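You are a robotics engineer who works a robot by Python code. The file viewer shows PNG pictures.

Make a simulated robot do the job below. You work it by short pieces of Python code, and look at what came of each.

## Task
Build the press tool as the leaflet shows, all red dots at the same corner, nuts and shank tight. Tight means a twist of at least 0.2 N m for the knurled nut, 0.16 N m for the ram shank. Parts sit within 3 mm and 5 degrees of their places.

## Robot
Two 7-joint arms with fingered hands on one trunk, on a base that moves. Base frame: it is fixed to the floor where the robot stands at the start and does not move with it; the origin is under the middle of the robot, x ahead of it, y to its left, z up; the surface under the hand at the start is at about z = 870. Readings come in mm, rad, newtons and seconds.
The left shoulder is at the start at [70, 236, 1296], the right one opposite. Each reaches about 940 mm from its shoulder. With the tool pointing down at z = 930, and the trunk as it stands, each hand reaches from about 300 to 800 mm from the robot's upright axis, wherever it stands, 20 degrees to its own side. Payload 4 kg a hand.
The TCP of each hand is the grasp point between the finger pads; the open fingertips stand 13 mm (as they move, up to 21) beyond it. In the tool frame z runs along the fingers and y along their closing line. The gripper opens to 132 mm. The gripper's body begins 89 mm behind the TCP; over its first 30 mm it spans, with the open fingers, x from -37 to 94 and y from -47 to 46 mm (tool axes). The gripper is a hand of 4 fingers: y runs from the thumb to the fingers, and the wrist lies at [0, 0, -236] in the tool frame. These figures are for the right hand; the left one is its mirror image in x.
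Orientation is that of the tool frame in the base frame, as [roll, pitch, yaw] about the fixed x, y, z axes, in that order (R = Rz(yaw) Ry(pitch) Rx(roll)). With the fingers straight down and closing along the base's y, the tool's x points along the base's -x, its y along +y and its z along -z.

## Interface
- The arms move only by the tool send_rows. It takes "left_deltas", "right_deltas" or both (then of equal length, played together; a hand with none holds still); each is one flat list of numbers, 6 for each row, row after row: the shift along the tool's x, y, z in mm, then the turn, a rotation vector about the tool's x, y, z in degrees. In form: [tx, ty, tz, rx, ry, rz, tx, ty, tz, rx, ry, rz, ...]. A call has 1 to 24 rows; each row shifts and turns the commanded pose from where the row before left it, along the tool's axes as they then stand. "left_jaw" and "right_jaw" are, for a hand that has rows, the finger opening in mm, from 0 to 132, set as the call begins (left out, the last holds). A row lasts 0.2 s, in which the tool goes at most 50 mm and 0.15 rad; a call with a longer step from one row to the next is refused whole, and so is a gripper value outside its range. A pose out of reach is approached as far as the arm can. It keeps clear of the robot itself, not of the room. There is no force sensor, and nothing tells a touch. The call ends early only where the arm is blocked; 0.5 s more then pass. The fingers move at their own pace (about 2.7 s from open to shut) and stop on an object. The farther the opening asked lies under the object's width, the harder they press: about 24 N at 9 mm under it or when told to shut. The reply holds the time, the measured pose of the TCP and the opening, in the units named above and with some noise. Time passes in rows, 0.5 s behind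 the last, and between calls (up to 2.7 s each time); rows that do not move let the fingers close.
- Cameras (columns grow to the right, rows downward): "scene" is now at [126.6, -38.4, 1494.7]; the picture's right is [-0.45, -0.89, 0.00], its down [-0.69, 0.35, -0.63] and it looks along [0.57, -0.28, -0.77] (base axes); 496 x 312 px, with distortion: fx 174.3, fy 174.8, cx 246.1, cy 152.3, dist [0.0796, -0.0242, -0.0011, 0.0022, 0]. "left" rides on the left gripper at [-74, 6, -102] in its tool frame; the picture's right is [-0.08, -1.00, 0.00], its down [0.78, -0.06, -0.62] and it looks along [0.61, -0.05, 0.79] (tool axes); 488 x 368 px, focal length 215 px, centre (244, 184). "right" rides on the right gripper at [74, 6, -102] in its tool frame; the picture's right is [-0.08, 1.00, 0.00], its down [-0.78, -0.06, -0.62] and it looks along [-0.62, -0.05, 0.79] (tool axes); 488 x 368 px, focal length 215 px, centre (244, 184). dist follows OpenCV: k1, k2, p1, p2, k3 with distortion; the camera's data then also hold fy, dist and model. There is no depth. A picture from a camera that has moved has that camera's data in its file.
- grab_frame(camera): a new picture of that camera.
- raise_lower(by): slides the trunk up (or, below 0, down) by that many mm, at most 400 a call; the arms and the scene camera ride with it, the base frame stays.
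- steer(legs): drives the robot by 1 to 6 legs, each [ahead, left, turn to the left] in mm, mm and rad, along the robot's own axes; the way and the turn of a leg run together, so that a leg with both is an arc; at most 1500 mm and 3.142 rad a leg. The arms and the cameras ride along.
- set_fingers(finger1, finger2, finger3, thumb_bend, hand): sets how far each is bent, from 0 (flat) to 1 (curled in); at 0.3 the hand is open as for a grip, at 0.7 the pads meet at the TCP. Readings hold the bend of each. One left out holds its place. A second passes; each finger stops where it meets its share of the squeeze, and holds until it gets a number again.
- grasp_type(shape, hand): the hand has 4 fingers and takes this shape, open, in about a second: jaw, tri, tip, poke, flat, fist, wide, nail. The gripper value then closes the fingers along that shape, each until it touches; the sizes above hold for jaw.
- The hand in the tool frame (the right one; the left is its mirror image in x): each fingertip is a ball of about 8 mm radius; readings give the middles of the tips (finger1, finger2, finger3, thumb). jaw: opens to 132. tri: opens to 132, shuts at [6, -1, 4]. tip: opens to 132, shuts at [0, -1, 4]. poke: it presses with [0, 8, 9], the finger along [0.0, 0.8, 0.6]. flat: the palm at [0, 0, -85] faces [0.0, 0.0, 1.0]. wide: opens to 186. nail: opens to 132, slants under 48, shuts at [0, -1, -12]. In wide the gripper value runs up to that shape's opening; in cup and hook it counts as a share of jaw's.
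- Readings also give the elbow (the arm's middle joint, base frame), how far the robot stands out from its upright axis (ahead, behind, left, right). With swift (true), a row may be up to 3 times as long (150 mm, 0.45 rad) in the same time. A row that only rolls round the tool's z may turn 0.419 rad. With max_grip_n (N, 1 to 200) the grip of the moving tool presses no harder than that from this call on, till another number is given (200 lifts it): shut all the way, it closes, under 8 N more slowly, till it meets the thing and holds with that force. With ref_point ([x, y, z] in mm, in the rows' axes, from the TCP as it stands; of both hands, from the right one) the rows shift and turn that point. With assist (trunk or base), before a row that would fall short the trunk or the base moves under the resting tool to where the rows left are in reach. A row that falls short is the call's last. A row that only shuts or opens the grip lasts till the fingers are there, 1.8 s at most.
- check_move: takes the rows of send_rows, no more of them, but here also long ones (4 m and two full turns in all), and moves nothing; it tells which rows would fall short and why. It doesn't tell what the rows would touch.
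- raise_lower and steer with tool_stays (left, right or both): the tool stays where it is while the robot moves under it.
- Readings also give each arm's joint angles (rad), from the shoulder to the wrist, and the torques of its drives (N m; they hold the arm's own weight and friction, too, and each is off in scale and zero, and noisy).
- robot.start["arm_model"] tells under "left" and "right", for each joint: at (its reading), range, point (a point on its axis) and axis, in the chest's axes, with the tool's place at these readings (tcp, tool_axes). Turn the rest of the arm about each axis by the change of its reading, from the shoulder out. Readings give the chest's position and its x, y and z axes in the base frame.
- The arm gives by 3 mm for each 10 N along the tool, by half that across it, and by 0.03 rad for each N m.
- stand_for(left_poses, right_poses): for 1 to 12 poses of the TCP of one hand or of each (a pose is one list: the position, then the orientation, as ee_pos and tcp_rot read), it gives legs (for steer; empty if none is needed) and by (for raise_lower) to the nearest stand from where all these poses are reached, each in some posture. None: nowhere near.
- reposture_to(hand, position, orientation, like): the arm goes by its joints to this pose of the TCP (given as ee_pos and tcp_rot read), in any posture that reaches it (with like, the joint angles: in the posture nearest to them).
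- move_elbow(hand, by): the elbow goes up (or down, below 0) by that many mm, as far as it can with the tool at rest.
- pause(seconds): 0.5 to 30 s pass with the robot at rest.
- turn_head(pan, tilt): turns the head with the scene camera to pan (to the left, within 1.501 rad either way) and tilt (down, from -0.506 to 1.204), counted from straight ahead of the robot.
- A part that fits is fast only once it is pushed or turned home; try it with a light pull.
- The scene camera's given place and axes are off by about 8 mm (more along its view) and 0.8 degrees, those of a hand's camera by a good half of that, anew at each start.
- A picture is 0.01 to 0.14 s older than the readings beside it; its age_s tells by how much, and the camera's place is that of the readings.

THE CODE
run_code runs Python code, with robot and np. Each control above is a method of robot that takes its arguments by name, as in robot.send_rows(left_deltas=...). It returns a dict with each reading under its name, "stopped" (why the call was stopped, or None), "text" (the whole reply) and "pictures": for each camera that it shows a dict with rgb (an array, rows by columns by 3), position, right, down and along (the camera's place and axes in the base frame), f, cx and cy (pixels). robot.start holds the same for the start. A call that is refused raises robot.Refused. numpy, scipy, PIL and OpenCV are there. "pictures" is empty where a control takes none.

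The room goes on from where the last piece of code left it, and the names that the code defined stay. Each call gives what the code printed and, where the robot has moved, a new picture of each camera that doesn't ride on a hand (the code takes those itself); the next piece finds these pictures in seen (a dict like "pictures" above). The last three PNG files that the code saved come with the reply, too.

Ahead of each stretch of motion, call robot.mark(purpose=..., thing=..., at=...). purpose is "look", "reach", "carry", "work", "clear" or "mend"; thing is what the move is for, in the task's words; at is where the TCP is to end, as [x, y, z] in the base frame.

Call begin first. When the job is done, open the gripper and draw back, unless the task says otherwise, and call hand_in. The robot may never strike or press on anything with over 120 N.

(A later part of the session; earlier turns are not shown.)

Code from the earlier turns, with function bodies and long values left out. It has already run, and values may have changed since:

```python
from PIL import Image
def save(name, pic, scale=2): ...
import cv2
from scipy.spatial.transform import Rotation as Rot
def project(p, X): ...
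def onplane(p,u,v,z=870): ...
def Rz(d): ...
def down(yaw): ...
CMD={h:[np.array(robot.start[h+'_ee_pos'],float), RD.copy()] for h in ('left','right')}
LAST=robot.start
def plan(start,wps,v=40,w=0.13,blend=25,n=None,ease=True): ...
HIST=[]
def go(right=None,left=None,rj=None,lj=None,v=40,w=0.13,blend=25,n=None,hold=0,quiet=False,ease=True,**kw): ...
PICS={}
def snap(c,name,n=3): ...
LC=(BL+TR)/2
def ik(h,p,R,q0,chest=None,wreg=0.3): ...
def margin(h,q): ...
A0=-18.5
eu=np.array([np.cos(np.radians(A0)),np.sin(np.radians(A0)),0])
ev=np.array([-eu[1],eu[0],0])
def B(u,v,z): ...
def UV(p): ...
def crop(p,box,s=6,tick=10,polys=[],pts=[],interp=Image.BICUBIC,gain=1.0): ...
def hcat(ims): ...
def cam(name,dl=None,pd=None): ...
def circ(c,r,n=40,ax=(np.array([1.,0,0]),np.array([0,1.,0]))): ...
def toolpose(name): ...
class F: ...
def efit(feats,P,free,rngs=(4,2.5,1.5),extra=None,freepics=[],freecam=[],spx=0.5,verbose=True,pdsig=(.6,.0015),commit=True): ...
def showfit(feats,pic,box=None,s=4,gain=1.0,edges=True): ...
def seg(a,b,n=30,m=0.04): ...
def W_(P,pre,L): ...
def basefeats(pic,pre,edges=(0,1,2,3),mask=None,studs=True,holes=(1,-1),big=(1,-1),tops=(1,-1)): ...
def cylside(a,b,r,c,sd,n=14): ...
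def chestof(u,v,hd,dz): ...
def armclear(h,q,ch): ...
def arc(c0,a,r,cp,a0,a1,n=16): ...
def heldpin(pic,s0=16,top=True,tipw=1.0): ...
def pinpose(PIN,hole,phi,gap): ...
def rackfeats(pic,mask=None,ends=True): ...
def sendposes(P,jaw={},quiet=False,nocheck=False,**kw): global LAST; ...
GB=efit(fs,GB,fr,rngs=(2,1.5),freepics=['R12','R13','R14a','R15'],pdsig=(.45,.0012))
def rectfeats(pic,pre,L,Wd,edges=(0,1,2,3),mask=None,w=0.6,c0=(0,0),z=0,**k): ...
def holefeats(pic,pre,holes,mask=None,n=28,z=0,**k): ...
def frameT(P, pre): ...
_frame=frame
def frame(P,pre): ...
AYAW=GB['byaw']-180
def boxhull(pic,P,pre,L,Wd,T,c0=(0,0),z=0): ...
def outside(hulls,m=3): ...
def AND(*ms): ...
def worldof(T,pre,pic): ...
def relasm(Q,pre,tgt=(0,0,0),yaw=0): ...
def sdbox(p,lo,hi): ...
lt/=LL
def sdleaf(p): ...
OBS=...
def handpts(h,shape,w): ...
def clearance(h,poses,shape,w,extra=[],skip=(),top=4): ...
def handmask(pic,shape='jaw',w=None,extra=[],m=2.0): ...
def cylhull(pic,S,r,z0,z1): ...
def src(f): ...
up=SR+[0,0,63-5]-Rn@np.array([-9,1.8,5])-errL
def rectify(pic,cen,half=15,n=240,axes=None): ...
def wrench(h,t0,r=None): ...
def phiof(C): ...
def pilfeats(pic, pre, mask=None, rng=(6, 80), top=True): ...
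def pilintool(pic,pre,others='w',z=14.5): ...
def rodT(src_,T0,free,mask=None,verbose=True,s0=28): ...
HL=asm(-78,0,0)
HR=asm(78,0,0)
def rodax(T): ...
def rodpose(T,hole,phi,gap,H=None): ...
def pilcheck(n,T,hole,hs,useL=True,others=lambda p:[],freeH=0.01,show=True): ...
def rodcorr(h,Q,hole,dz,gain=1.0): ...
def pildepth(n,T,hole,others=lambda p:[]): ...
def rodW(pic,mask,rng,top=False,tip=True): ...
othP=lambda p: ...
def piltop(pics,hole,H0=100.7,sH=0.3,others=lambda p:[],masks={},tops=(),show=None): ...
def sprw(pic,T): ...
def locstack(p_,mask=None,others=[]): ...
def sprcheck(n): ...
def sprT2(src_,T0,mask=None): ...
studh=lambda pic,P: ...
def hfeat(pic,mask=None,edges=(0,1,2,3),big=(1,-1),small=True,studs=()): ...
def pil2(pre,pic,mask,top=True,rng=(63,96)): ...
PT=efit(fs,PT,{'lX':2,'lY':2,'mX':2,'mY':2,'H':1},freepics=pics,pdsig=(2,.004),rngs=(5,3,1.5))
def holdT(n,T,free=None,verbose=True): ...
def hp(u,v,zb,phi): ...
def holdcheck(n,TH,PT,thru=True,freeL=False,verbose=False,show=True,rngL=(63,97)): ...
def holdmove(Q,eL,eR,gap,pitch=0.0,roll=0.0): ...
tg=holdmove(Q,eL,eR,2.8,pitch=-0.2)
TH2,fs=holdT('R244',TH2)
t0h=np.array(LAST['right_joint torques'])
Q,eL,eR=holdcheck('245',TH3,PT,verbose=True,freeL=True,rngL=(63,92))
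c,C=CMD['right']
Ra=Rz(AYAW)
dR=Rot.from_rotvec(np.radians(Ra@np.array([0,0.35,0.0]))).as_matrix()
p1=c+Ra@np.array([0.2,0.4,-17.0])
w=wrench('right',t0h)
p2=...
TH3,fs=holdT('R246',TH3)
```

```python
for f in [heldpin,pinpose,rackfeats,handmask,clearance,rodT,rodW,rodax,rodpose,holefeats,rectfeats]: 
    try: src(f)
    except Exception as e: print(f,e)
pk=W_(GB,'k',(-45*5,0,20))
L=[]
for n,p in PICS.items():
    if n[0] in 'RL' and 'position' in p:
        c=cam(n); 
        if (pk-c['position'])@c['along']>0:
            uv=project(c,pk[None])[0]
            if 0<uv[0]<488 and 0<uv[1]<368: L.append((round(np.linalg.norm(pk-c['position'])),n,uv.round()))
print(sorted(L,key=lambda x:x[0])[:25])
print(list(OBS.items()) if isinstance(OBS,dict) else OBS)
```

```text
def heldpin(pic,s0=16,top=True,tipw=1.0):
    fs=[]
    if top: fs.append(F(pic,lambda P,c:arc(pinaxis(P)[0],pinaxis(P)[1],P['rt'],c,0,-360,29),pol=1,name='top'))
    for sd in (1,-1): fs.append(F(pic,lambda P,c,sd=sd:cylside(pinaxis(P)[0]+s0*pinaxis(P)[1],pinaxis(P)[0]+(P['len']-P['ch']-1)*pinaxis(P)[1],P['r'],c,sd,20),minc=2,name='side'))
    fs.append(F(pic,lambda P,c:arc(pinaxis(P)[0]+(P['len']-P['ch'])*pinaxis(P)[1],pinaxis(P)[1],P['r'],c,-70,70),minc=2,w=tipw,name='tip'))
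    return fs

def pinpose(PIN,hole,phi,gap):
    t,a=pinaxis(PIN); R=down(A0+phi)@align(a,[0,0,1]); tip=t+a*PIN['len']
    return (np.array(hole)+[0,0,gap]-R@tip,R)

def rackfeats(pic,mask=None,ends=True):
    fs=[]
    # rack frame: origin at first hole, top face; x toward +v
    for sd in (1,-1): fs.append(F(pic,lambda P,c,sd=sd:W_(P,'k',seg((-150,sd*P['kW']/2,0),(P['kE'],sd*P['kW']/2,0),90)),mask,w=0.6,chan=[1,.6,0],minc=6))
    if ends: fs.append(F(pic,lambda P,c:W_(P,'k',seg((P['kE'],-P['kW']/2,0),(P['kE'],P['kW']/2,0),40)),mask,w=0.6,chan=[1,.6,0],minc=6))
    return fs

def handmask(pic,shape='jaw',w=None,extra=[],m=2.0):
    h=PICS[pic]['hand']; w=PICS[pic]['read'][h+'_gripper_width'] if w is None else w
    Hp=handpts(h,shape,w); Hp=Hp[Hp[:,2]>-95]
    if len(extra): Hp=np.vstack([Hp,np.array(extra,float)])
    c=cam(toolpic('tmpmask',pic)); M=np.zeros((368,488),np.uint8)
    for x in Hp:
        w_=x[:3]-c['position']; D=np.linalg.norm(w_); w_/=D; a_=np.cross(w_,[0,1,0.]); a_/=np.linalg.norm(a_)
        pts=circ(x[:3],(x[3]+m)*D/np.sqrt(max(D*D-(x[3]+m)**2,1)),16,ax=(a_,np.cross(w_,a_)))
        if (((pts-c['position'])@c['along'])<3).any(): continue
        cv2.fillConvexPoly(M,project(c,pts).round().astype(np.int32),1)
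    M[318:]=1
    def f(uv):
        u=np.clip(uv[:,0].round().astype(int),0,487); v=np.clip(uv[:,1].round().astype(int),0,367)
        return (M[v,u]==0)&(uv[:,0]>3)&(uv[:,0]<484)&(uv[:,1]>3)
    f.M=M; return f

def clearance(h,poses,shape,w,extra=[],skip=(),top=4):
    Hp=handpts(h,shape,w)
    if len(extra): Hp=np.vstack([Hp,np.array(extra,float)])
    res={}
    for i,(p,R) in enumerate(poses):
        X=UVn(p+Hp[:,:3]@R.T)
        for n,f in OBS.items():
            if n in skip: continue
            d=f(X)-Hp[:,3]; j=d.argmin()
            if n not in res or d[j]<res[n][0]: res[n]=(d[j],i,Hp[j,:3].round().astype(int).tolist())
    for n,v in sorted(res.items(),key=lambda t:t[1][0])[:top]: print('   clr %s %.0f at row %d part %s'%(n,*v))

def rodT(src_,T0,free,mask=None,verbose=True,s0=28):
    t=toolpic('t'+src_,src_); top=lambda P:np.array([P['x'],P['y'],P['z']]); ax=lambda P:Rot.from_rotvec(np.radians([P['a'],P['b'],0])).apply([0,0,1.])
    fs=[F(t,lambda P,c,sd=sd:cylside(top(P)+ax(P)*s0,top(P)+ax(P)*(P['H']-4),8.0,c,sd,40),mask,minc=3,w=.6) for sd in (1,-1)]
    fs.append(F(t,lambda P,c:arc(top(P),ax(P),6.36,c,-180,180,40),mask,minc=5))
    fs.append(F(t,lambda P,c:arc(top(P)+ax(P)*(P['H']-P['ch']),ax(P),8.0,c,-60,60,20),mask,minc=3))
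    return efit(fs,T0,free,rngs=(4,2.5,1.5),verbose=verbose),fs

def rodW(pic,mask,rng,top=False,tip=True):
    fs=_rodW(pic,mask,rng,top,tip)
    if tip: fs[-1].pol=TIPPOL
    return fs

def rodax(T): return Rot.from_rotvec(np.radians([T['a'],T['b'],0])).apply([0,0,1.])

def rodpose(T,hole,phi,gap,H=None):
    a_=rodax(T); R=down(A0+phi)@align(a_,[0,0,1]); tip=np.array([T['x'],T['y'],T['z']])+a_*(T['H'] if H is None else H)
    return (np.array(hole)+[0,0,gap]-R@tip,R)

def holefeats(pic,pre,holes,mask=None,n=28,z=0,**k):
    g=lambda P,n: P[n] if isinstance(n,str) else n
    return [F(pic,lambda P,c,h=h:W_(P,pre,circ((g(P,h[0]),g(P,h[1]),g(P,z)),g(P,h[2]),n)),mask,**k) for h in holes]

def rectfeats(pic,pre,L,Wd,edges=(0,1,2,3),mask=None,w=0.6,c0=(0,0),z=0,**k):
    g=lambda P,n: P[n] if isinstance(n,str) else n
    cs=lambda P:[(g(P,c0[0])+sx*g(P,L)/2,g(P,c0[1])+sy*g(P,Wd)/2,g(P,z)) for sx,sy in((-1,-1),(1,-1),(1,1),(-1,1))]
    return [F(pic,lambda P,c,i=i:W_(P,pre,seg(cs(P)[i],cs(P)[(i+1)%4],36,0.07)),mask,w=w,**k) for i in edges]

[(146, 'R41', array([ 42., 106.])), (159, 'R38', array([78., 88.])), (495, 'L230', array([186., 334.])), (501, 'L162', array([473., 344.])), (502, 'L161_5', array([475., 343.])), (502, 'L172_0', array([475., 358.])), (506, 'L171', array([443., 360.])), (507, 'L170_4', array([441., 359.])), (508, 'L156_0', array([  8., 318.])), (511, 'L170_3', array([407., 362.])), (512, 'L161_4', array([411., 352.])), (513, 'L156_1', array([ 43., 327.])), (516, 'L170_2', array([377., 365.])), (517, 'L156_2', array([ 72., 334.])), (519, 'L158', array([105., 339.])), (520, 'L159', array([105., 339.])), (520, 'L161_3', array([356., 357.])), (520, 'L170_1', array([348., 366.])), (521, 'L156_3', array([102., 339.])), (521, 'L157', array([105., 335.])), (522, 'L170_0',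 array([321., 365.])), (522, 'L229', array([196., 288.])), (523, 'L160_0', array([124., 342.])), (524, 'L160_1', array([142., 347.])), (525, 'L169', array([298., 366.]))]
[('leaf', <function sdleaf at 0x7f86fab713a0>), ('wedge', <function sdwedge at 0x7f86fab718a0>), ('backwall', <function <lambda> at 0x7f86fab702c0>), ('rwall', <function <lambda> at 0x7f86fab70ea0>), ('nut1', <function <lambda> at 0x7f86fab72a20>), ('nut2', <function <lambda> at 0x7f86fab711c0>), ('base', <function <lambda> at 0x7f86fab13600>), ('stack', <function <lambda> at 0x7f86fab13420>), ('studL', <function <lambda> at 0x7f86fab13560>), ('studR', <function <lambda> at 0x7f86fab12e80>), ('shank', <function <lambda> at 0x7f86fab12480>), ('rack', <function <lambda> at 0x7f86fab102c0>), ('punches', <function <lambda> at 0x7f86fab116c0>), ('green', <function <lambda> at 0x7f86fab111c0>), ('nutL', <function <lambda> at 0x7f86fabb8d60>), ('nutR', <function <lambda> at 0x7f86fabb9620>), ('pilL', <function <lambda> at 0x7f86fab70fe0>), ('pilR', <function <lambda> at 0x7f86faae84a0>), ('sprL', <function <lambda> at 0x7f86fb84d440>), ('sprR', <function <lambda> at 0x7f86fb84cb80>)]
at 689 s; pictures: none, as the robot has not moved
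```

```python
print([n for n in PICS if not n.startswith('t')][:140])
hcat([crop(PICS['R41'],(0,40,160,200),4,gain=1.2),crop(PICS['R38'],(0,20,160,180),4,gain=1.2)]).save('a.png')
crop(PICS['L230'],(150,290,230,368),10,gain=1.2).save('b.png')
```

```text
['S0', 'L0', 'R0', 'S1', 'L1', 'R1', 'R2', 'R3', 'L3', 'R4', 'L4', 'S4', 'R5a', 'R5', 'R6', 'R6b', 'R7', 'R8a', 'R8', 'R9', 'R10', 'R11', 'S11', 'R12', 'L12', 'S12', 'R13', 'R14a', 'R14', 'R15', 'R16', 'R17', 'R18', 'R19', 'S19', 'R20', 'L20', 'R21a', 'L21a', 'R21', 'L21', 'R22', 'L22', 'R23', 'L23', 'R24', 'L24', 'R25a', 'R25', 'L25', 'R26', 'L26', 'R27', 'L27', 'R28', 'L28', 'R29', 'L29', 'R30', 'R31', 'R32', 'R33', 'R34', 'L34', 'R35', 'R36', 'R37', 'R38', 'R39', 'R40', 'R41', 'R42', 'L42', 'R43', 'L43', 'R44', 'L44', 'R45', 'L45', 'R46', 'R47', 'R48', 'L49', 'R49', 'S49', 'L50', 'R50', 'L51a', 'L51', 'L52', 'L53', 'L54', 'L55', 'L56', 'L56b', 'L57', 'L58', 'L59', 'L60', 'L61', 'L62', 'R62', 'L63', 'R63', 'L64', 'R64', 'L65', 'R65', 'L66', 'L67', 'L68', 'L69', 'L70a', 'L70', 'R70', 'L71', 'R71', 'L72', 'R72', 'L73', 'R73', 'L74', 'R74', 'L75', 'R75', 'L76', 'L77', 'L78', 'L79', 'L80', 'L81', 'L82', 'L83', 'L84', 'R84', 'L85', 'R85', 'L86', 'R86', 'L87']
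at 689 s; pictures: a.png, b.png
```

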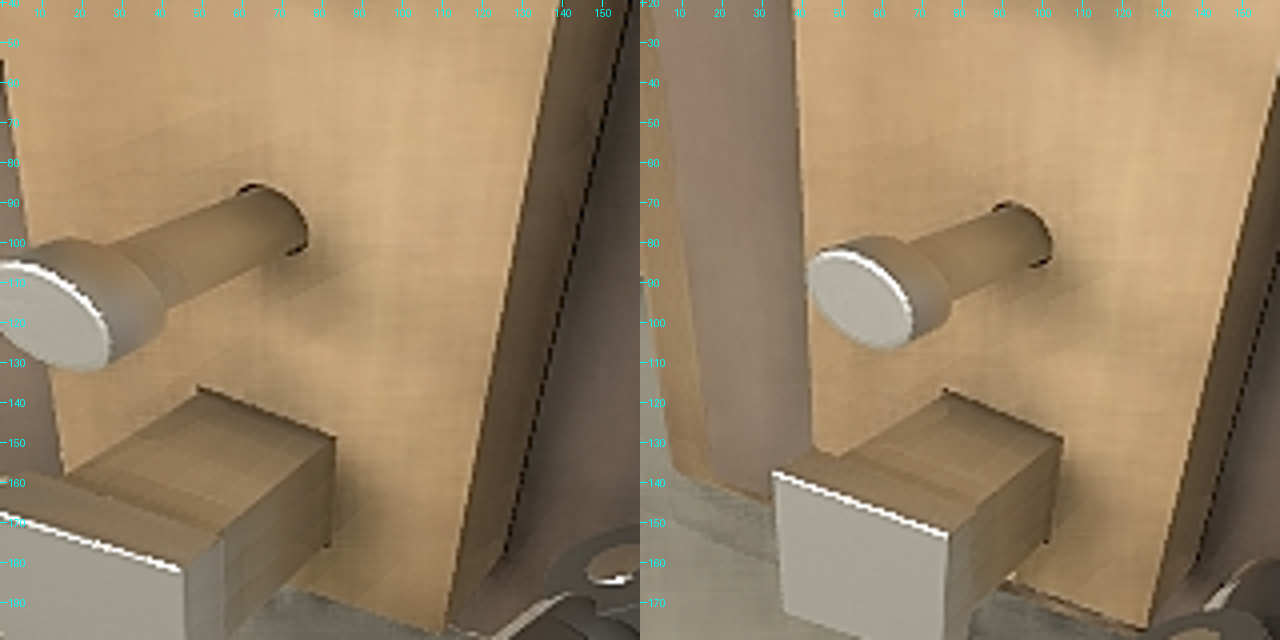

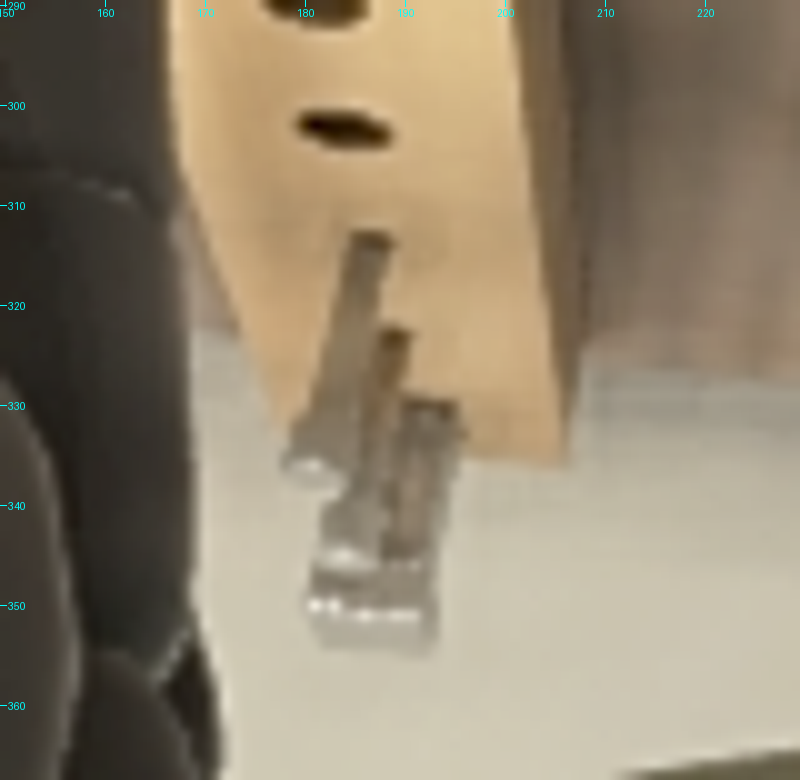

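```python
save('a.png',PICS['R38'])
print('R38 tool',UV(toolpose('R38')[0]),phiof(toolpose('R38')[1]), 'R41',UV(toolpose('R41')[0]),phiof(toolpose('R41')[1]))
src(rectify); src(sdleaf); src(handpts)
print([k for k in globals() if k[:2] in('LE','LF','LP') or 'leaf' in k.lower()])
```

```text
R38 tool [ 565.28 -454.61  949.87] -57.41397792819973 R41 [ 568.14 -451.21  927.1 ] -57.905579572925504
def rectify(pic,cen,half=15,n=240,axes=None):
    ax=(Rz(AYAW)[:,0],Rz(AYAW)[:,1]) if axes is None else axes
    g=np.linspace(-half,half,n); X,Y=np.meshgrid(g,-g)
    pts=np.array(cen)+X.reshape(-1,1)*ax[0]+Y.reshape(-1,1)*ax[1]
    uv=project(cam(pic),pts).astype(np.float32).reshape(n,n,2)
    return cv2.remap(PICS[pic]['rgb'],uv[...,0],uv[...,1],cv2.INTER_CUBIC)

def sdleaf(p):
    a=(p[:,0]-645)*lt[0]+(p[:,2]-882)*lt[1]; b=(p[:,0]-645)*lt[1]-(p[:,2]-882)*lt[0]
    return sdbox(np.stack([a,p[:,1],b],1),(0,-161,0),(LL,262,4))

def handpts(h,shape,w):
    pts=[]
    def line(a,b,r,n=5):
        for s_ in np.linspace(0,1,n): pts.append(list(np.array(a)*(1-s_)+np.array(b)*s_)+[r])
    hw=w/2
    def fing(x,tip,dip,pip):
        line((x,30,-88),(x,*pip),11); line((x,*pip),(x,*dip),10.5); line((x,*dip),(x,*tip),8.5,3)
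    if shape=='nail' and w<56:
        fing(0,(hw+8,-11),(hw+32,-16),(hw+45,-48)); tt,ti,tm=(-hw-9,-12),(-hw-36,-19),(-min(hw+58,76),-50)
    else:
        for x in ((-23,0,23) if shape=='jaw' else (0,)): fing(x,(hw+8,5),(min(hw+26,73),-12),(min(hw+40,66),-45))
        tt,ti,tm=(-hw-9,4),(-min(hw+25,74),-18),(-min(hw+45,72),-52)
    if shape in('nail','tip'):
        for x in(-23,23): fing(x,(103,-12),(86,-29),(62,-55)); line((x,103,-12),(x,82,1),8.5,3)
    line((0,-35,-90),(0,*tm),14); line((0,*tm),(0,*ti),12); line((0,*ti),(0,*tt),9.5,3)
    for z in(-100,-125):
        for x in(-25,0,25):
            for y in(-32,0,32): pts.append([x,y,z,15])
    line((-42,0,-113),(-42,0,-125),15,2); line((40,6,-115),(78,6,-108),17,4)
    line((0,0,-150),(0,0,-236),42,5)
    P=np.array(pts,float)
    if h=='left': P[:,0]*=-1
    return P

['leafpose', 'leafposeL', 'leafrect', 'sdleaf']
at 689 s; pictures: a.png
```

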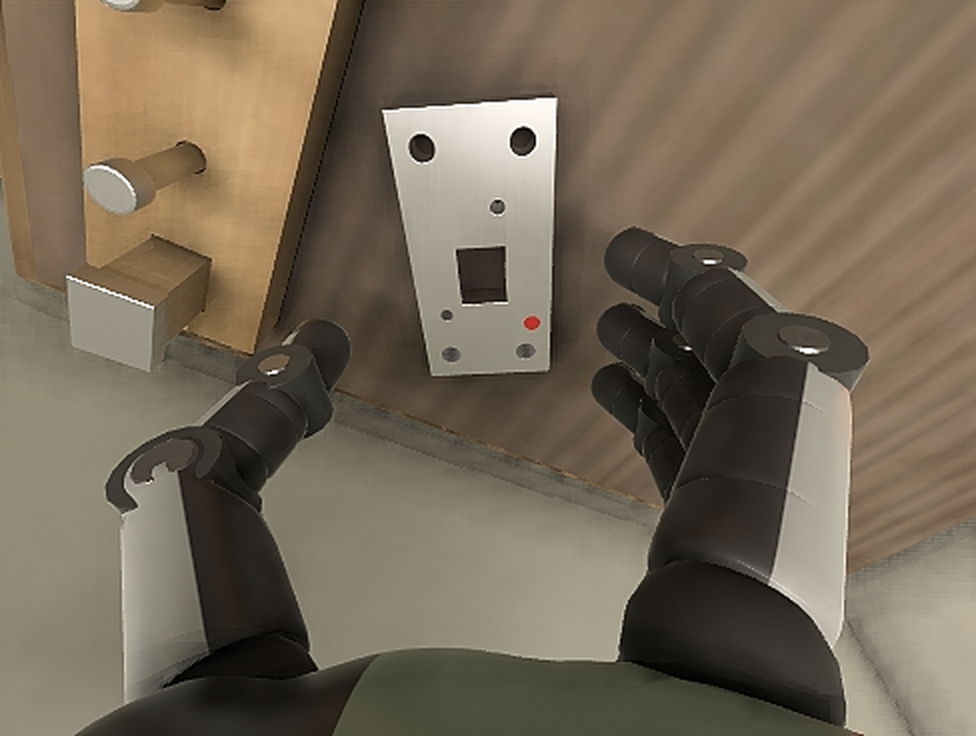

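```python
# best stored picture of the leaflet's step 10
import itertools
try:
    print(LC,e,up)
except Exception as ex: print(ex)
def leafrect2(n,v0,v1,t0,t1,res=0.25):
    vs=np.arange(v0,v1,-res); ts=np.arange(t1,t0,-res); T,V=np.meshgrid(ts,vs,indexing='ij')
    U=645+T*lt[0]; Z=882+T*lt[1]
    P=U.reshape(-1,1)*eu+V.reshape(-1,1)*ev+Z.reshape(-1,1)*np.array([0,0,1.])
    uv=project(cam(n),P).astype(np.float32)
    return cv2.remap(PICS[n]['rgb'],uv[:,0].reshape(T.shape),uv[:,1].reshape(T.shape),cv2.INTER_LANCZOS4)
print(eu,ev,lt,B(1,0,0)-B(0,0,0),B(0,0,0))
cands=[]
for n,p in PICS.items():
    if n[0] in 'RL' and 'position' in p:
        c=cam(n); pk=B(645+120*lt[0],-110,882+120*lt[1])
        if (pk-c['position'])@c['along']>0:
            uv=project(c,pk[None])[0]
            if 30<uv[0]<458 and 20<uv[1]<300: cands.append((round((pk-c['position'])@c['along']),n,uv.round()))
print(sorted(cands,key=lambda x:x[0])[:15])
Image.fromarray(leafrect2('R246',261,-161,0,306,0.35)).save('a.png')
```

```text
[ 705.19 -178.59 1008.8 ] [[255 255 255 ...  50  32  32]
 [255 249 249 ...  50  32  32]
 [249 250 250 ...  50  32  32]
 ...
 [255 175   0 ... 204 216 179]
 [255  66   0 ... 204 204 167]
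 [203   0   0 ... 216 203 167]] [ 517.56 -207.15  962.69]
[ 0.95 -0.32  0.  ] [0.32 0.95 0.  ] [0.5  0.87] [ 0.95 -0.32  0.  ] [0. 0. 0.]
[(164, 'R48', array([ 34., 271.])), (164, 'R49', array([ 33., 271.])), (164, 'R50', array([ 33., 271.])), (164, 'R62', array([ 34., 271.])), (164, 'R63', array([ 34., 271.])), (164, 'R64', array([ 34., 271.])), (197, 'R3', array([205., 172.])), (201, 'L229', array([412., 195.])), (220, 'L228', array([399., 181.])), (275, 'R1', array([354., 163.])), (293, 'L238', array([351., 285.])), (296, 'R203', array([ 80., 293.])), (299, 'R200', array([ 82., 293.])), (302, 'L235', array([348., 275.])), (304, 'R206', array([ 81., 289.]))]
at 689 s; pictures: a.png
```

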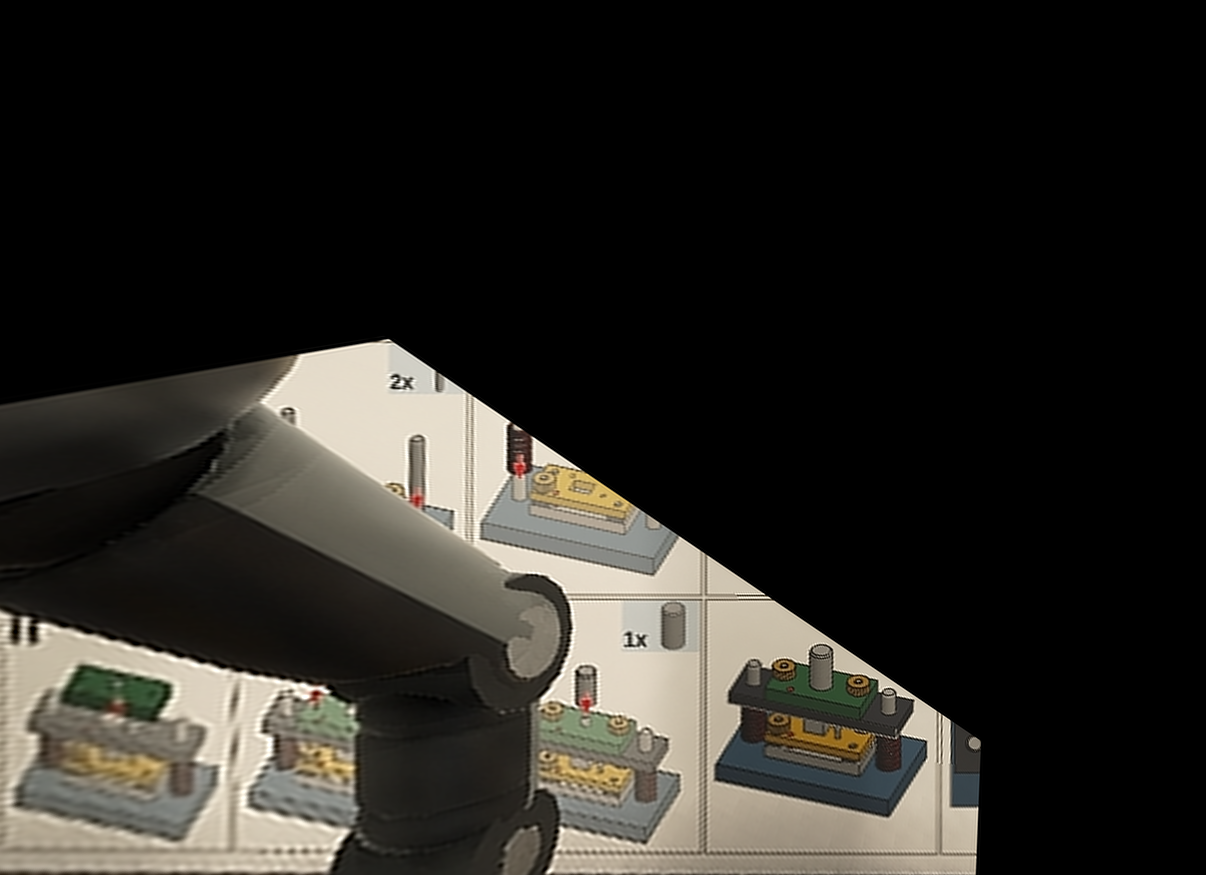

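```python
hcat([Image.fromarray(leafrect2(n,30,-161,0,200,0.3)) for n in ('R3','L229')]).save('a.png')
crop(PICS['R246'],(0,30,120,160),8,gain=1.3).save('b.png')
```

```text
at 689 s; pictures: a.png, b.png
```

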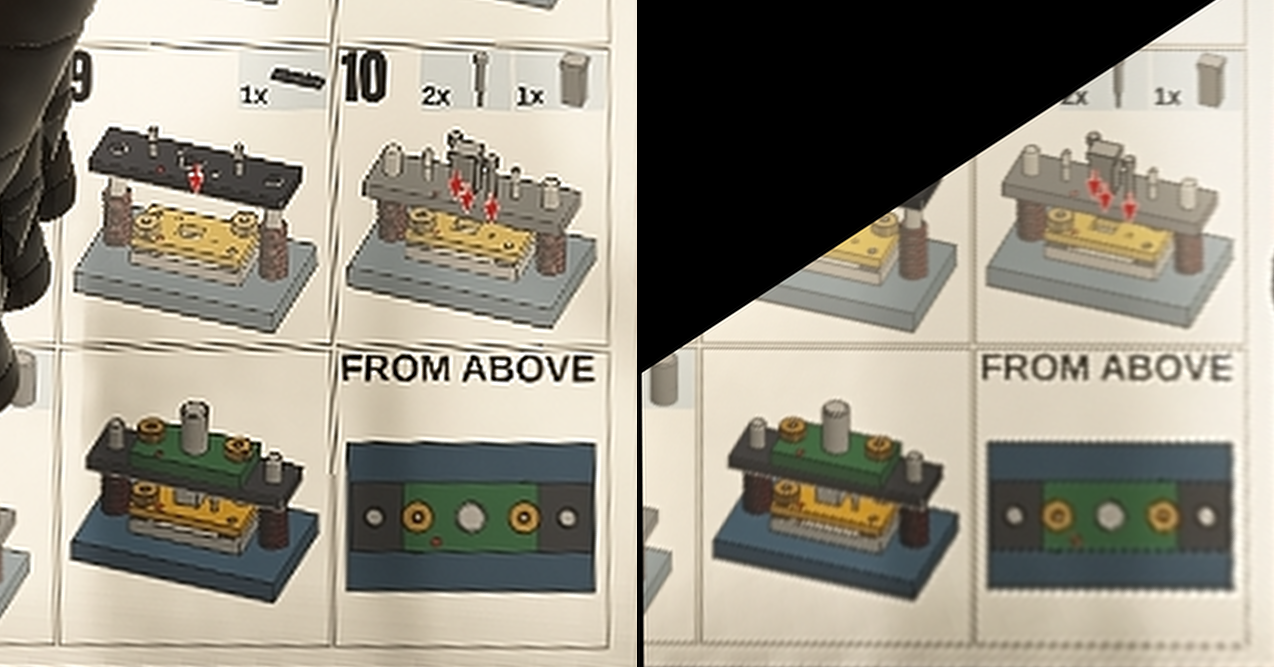

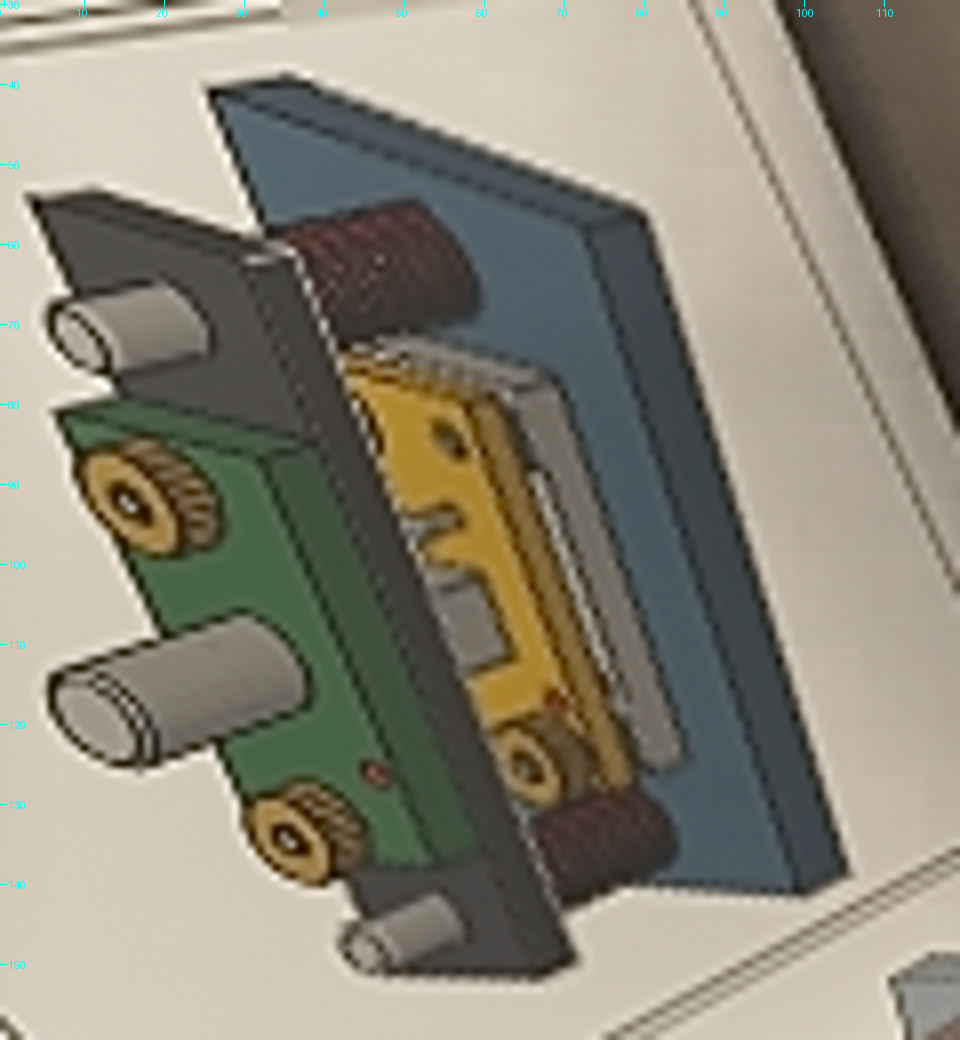

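```python
def hmask(pic,Q,shape=None,pil=True,studs=True,extra=[],m=1.5):
    h=PICS[pic]['hand']; shape=shape or PICS[pic]['read'][h+'_shape']
    hs=list(extra)
    if pil: hs+=[cv2.convexHull(project(cam(pic),W_(Q,'h',np.vstack([circ((s_*78,0,z),9.5,16) for z in (0,29)]))).astype(np.float32)) for s_ in (1,-1)]
    if studs: hs+=studh(pic,Q)
    return AND(handmask(pic,shape,m=m),outside(hs,1.5))
def seatfit(n,Q0,hands='RL',verbose=True,lmask=None,free=None,show=True):
    Q=dict(Q0); fs=[]; pics=[]
    for s_ in hands:
        p=s_+n; pics.append(p); hull=boxhull(p,Q,'h',194,56.3,14); m=hmask(p,Q)
        if s_=='L' and lmask is not None: m=AND(m,lmask)
        fs+=hfeat(p,m,big=(),small=(s_=='R'))
        if s_=='R': fs+=hfeat(p,handmask(p,PICS[p]['read']['right_shape']),edges=(),big=(),small=False,studs=(1,-1))
        else: fs.append(F(p,lambda P,c:W_(P,'h',seg((-97,-27,-14),(-97,27,-14),30)),m,minc=4,w=.6))
        fs+=basefeats(p,'b',mask=AND(m,outside([hull,cylhull(p,HL,14,0,60),cylhull(p,HR,14,0,60)])),holes=(),big=(),studs=False)
    Q=efit(fs,Q,free or {'h'+k:3 for k in 'xyzabc'},freepics=pics,pdsig=(1.5,.003),rngs=(5,3,2,1.5),verbose=verbose)
    print('holder rel',[x.round(2) for x in relasm(Q,'h',(0,0,0))])
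    if show: hcat([showfit(fs,p,s=3,gain=1.3) for p in pics]).save('a.png')
    return Q,fs
Q={**PT,**worldof(TH3,'h','R246')}
Q,fs=seatfit('246',Q,lmask=lambda uv:(uv[:,1]<255)|(abs(uv[:,0]-232)<14))
print('stripper rel',relasm(PT,'y'))
```

```text
hx=522.68(0.29) hy=-162.26(0.59) hz=977.64(0.35) ha=-0.12(0.16) hb=-0.09(0.18) hc=0.10(0.12)
  R246 [ 0.02 -1.01  0.31] [-0.1  -0.01  0.01]
  L246 [-0.54  0.36  0.55] [0.07 0.04 0.04]
  med|r| {'L246': 0.18, 'R246': 0.16}
holder rel [array([-0.18, -0.03, 73.88]), array([-0.06,  0.07, -0.16])]
stripper rel (array([-0.24, -0.01, 29.96]), array([ 0.24, -0.14,  0.2 ]))
at 689 s; pictures: a.png
```

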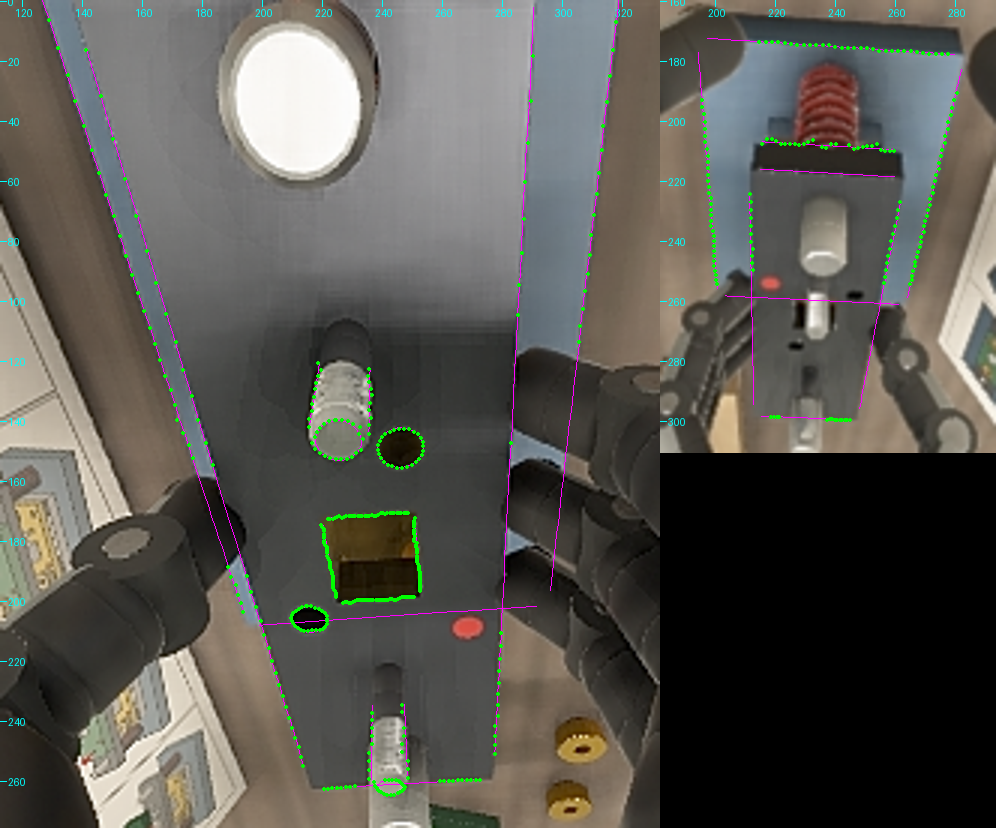

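```python
def tri(obs):
    A=np.zeros((3,3)); b=np.zeros(3)
    for n,uv in obs:
        c=cam(n); d=c['right']*(uv[0]-c['cx'])/c['f']+c['down']*(uv[1]-c['cy'])/c['f']+c['along']; d/=np.linalg.norm(d)
        M=np.eye(3)-np.outer(d,d); A+=M; b+=M@c['position']
    return np.linalg.solve(A,b)
def punchfeats(pic,pre='j',mask=None,body=True):
    top=lambda P:np.array([P[pre+'x'],P[pre+'y'],P[pre+'z']]); ax=lambda P:Rot.from_rotvec(np.radians([P[pre+'a'],P[pre+'b'],0])).apply([0,0,-1.])
    fs=[F(pic,lambda P,c:arc(top(P),ax(P),P['Rh'],c,-180,180,40),mask,minc=4)]
    fs+=[F(pic,lambda P,c,sd=sd:cylside(top(P)+ax(P)*1,top(P)+ax(P)*(P['Hh']-1),P['Rh'],c,sd,5),mask,minc=3) for sd in (1,-1)]
    fs.append(F(pic,lambda P,c:arc(top(P)+ax(P)*P['Hh'],ax(P),P['Rh'],c,-75,75,20),mask,minc=3))
    if body: fs+=[F(pic,lambda P,c,sd=sd:cylside(top(P)+ax(P)*14,top(P)+ax(P)*32,P['Rb'],c,sd,14),mask,minc=2,w=.6) for sd in (1,-1)]
    return fs
h5=W_(GB,'k',(-225,0,0)); print(UV(h5))
P=dict(GB); P.update(jx=h5[0],jy=h5[1],jz=945,ja=0,jb=0,Rh=6,Hh=6,Rb=4,kr5=4.5)
fs=[]
for n in('R38','R41'):
    fs+=punchfeats(n)
    fs.append(F(n,lambda P,c:arc(W_(P,'k',(-225,0,0)),np.array([0,0,1.]),P['kr5'],c,-85,85,16),None,minc=3))
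    fs+=[F(n,lambda P,c,sd=sd:W_(P,'k',seg((-240,sd*30,0),(-170,sd*30,0),50)),None,w=0.6,chan=[1,.6,0],minc=6) for sd in (1,-1)]
PJ=efit(fs,P,dict(jx=2,jy=2,jz=5,ja=2,jb=2,Rh=1,Hh=2,Rb=.5,kr5=.5),freepics=['R38','R41'],pdsig=(1.5,.003),rngs=(7,4,2.5,1.5))
print(UV([PJ['jx'],PJ['jy'],PJ['jz']]))
hcat([showfit(fs,'R41',(0,60,100,150),7,gain=1.2),showfit(fs,'R38',(25,45,125,135),7,gain=1.2)]).save('a.png')
```

```text
[ 468.17 -458.32  909.79]
jx=298.71(0.78) jy=-583.09(0.43) jz=945.91(0.88) ja=-0.03(0.38) jb=-0.23(0.64) Rh=5.79(0.06) Hh=7.71(0.14) Rb=3.98(0.06) kr5=4.61(0.07)
  R38 [ 1.19 -0.61 -0.2 ] [-0.01 -0.01  0.06]
  R41 [ 0.17 -0.06 -0.92] [-0.   -0.03 -0.03]
  med|r| {'R38': 0.13, 'R41': 0.14}
[ 468.29 -458.18  945.91]
at 689 s; pictures: a.png
```

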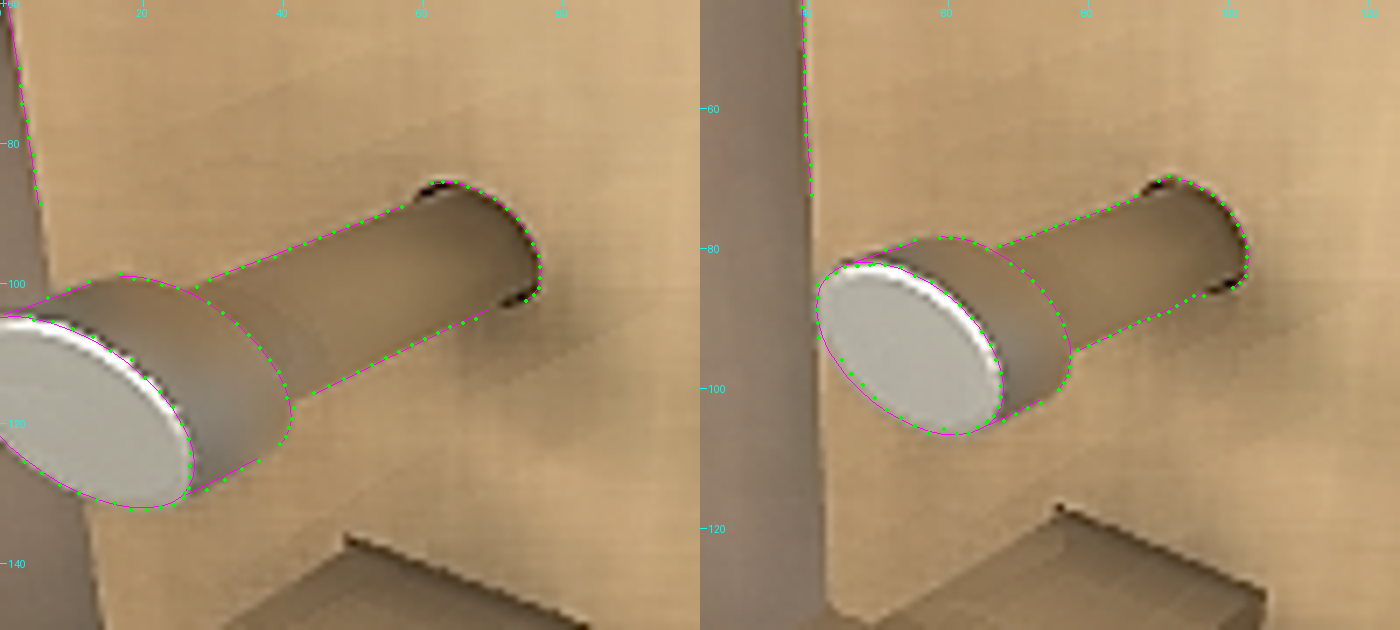

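```python
h6=W_(GB,'k',(-270,0,0))
pts={'R38':[(33.5,138.3),(76.7,153.8),(75.5,184.5),(35,170)]}
for uv in pts['R38']: print(UV(onplane(cam('R38'),np.array(uv),946)))
for uv in [(76.5,118),(105,129.5),(102,154.5)]: print('foot',UV(onplane(cam('R38'),np.array(uv),909.8)))
print(UV(h6))
crop(PICS['R38'],(20,105,120,195),10,gain=1.2).save('a.png')
```

```text
Traceback (most recent call last):
  File "code347", line 3, in <module>
    for uv in pts['R38']: print(UV(onplane(cam('R38'),np.array(uv),946)))
                                   ~~~~~~~^^^^^^^^^^^^^^^^^^^^^^^^^^^^^
  File "code2", line 29, in onplane
    w=ray(p,u,v); o=np.array(p['position']); return o+w*(z-o[2])/w[2]
  File "code2", line 26, in ray
    q=cv2.undistortPointsIter(np.array([[[u,v]]],float),K,d,None,None,(3,50,1e-9))[0,0]
                              ~~~~~~~~^^^^^^^^^^^^^^^^^
ValueError: setting an array element with a sequence. The requested array has an inhomogeneous shape after 3 dimensions. The detected shape was (1, 1, 2) + inhomogeneous part.
at 689 s; pictures: none, as the robot has not moved
```

```python
for uv in pts['R38']: print(UV(onplane(cam('R38'),*uv,946)))
for uv in [(76.5,118),(105,129.5),(102,154.5)]: print('foot',UV(onplane(cam('R38'),*uv,909.8)))
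print(UV(h6))
crop(PICS['R38'],(20,105,120,195),10,gain=1.2).save('a.png')
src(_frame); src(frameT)
```

```text
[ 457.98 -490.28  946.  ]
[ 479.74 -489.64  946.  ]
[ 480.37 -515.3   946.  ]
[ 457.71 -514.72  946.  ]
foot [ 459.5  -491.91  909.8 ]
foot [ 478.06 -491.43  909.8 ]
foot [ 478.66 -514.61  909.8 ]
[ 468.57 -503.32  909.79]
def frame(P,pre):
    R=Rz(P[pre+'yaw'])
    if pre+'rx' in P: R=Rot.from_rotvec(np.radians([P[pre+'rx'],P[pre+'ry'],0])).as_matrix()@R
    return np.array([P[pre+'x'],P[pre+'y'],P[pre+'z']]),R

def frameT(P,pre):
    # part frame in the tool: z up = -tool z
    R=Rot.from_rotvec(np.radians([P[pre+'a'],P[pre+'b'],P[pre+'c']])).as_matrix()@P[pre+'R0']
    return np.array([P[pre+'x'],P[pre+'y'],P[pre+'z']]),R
at 689 s; pictures: a.png
```

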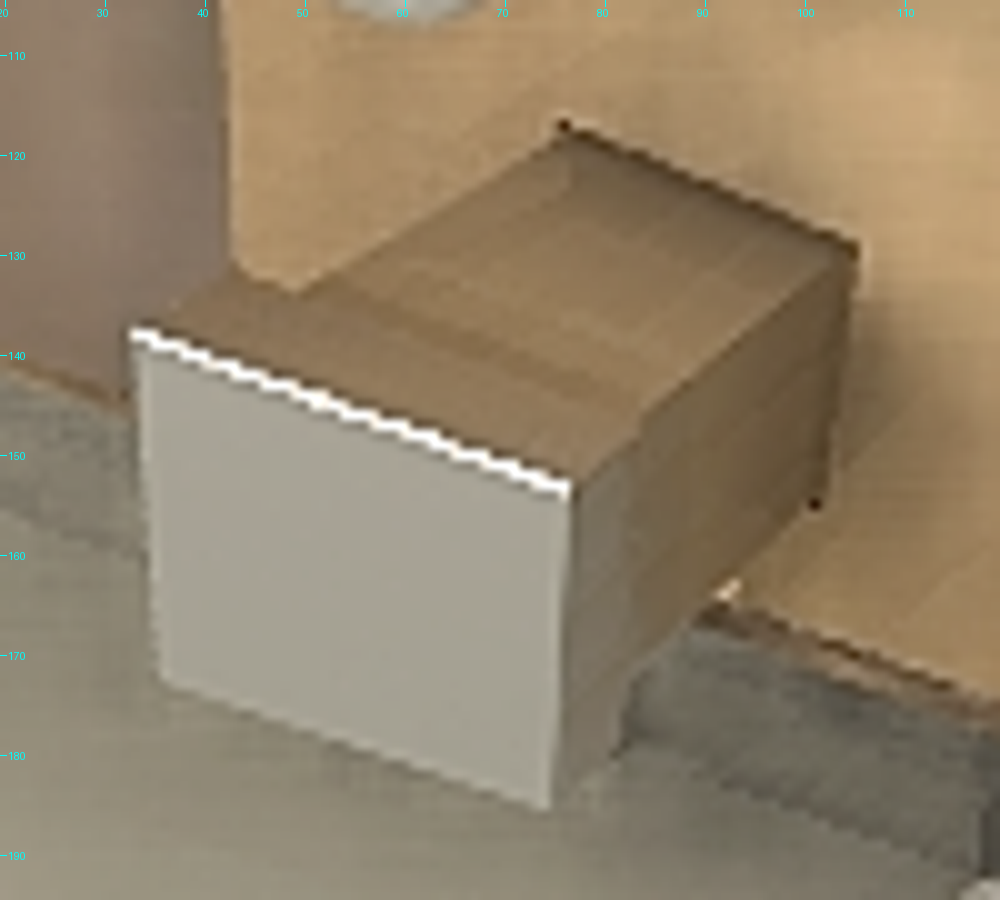

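```python
c,C=CMD['right']
robot.mark(purpose='carry',thing='punch holder',at=[float(x) for x in c+[0,0,-1.5]])
sendposes({'right':[(c+[0,0,-1.0],C),(c+[0,0,-1.5],C)]},quiet=True)
print('wrench',wrench('right',t0h).round(1))
c,C=CMD['right']
up_=B(547,10,1030)
robot.mark(purpose='clear',thing='punch holder',at=[float(x) for x in up_])
P_=[(c,C)]*3+plan((c,C),[(c+[0,0,20],C),(up_,down(A0+90))],v=18)
sendposes({'right':P_},{'right':76})
snap('right','R247',4); snap('left','L247',4)
Q2,fs=seatfit('247',Q,lmask=lambda uv:(uv[:,1]<300))
```

```text
wrench [-0.3  1.  -5.8]
right t=692.2 pos [ 521.1 -166.6 1030.4] err [-0.8 -2.5  0.4] roterr [-0.13  0.14  0.61] w 75.7 q [ 1.67  0.16 -1.93  1.69 -1.22  0.06 -0.26] tau [16.5, -0.04, 11.07, -0.55, 0.04, 0.01, -0.05]
hx=522.46(0.22) hy=-162.70(0.37) hz=977.66(0.31) ha=-0.22(0.15) hb=-0.08(0.21) hc=0.04(0.11)
  R247 [-0.63 -0.36  0.94] [-0.02 -0.02  0.02]
  L247 [-0.72  0.77  0.84] [0.07 0.06 0.12]
  med|r| {'L247': 0.18, 'R247': 0.15}
holder rel [array([ 0.31, -0.1 , 73.91]), array([-0.05, -0.02, -0.21])]
at 692 s; pictures: scene, a.png
```

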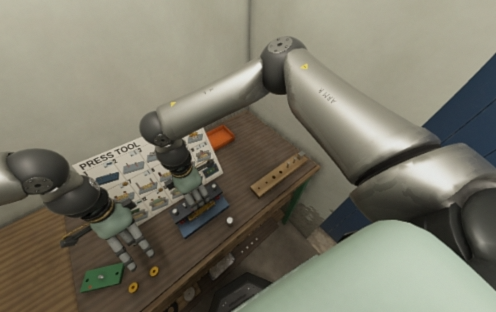

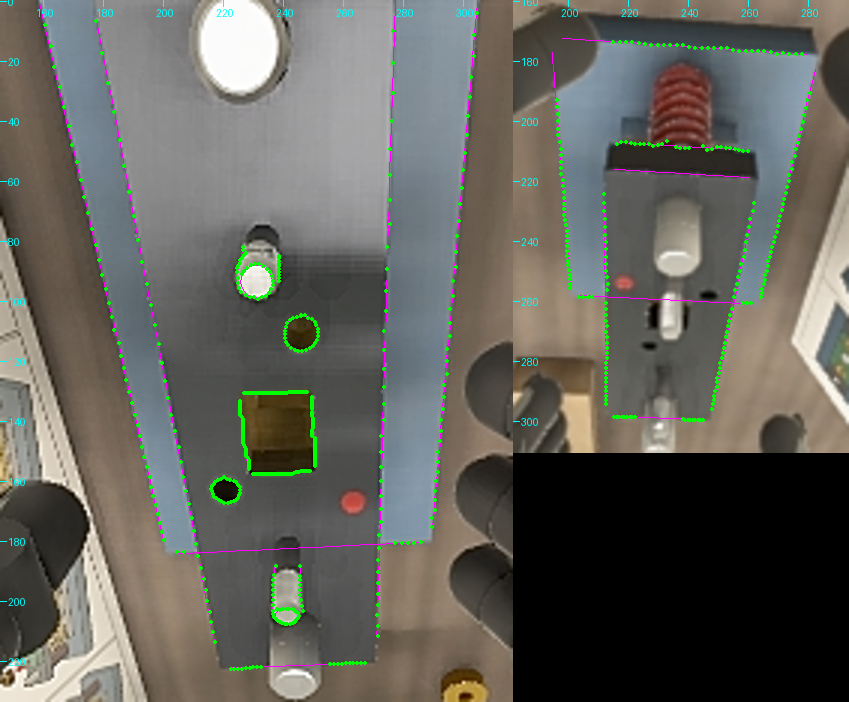

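```python
QH=dict(Q2)
last=None
for r in HIST:
    if r.get('right_shape')=='tip' and r['right_gripper_width']<32:
        ft=np.array(r['right_fingertips']); row=(round(r['right_gripper_width'],0),)
        if row!=last: print(round(r['time_s'],1),r['right_gripper_width'],ft[1],ft[3],ft[0])
        last=row
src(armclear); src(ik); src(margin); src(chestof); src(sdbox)
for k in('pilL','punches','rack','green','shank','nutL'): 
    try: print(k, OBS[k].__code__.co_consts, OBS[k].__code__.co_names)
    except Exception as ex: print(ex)
```

```text
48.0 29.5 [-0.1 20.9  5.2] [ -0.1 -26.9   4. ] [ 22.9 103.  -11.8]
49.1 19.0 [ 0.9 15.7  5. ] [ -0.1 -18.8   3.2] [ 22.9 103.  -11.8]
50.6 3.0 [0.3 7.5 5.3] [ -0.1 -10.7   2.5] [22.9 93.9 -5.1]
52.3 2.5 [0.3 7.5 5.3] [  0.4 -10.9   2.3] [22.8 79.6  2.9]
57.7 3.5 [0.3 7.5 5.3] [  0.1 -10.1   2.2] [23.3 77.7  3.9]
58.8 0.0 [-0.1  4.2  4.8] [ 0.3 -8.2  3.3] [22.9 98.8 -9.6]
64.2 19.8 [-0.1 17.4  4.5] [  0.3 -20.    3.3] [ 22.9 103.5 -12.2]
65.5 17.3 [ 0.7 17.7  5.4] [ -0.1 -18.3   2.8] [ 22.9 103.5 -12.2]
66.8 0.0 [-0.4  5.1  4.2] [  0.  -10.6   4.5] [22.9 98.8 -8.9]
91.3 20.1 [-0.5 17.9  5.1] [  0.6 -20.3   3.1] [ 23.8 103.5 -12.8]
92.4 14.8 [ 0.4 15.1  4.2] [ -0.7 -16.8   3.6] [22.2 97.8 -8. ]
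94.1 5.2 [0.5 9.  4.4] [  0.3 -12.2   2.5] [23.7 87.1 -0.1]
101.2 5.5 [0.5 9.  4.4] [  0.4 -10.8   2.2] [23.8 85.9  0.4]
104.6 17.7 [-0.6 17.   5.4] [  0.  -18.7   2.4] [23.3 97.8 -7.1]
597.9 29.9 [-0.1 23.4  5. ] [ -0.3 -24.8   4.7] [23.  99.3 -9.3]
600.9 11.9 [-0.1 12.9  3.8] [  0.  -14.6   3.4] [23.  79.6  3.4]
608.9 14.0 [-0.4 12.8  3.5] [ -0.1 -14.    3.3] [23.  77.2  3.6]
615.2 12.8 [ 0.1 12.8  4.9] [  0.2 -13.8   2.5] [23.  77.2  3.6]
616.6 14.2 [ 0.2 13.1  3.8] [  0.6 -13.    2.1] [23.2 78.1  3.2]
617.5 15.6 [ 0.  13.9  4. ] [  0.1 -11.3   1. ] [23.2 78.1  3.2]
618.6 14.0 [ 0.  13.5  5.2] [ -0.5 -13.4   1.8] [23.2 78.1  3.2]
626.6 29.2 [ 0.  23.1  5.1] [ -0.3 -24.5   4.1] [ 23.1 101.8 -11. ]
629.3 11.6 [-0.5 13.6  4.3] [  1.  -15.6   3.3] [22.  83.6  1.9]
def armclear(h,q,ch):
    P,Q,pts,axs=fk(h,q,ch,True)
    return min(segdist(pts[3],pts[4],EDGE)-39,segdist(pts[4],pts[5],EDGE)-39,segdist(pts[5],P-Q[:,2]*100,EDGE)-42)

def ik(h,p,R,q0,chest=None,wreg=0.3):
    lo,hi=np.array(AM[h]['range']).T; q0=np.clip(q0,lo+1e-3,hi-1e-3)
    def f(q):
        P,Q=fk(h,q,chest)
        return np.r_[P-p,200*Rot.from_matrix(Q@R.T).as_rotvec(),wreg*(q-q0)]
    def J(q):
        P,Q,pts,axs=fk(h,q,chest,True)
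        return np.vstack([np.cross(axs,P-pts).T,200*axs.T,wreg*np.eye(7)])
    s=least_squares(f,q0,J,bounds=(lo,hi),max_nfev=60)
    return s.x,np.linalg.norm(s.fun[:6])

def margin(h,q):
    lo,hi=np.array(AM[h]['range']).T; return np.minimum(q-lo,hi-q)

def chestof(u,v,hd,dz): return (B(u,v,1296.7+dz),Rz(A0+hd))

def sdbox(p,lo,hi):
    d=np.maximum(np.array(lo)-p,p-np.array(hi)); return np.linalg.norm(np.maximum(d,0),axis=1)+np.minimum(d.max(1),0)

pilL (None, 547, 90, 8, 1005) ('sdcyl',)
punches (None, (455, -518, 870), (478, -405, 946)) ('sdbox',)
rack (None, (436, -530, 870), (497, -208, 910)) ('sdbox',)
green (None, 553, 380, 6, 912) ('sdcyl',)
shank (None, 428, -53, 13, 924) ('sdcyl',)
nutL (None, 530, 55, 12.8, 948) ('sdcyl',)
at 692 s; pictures: none, as the robot has not moved
```

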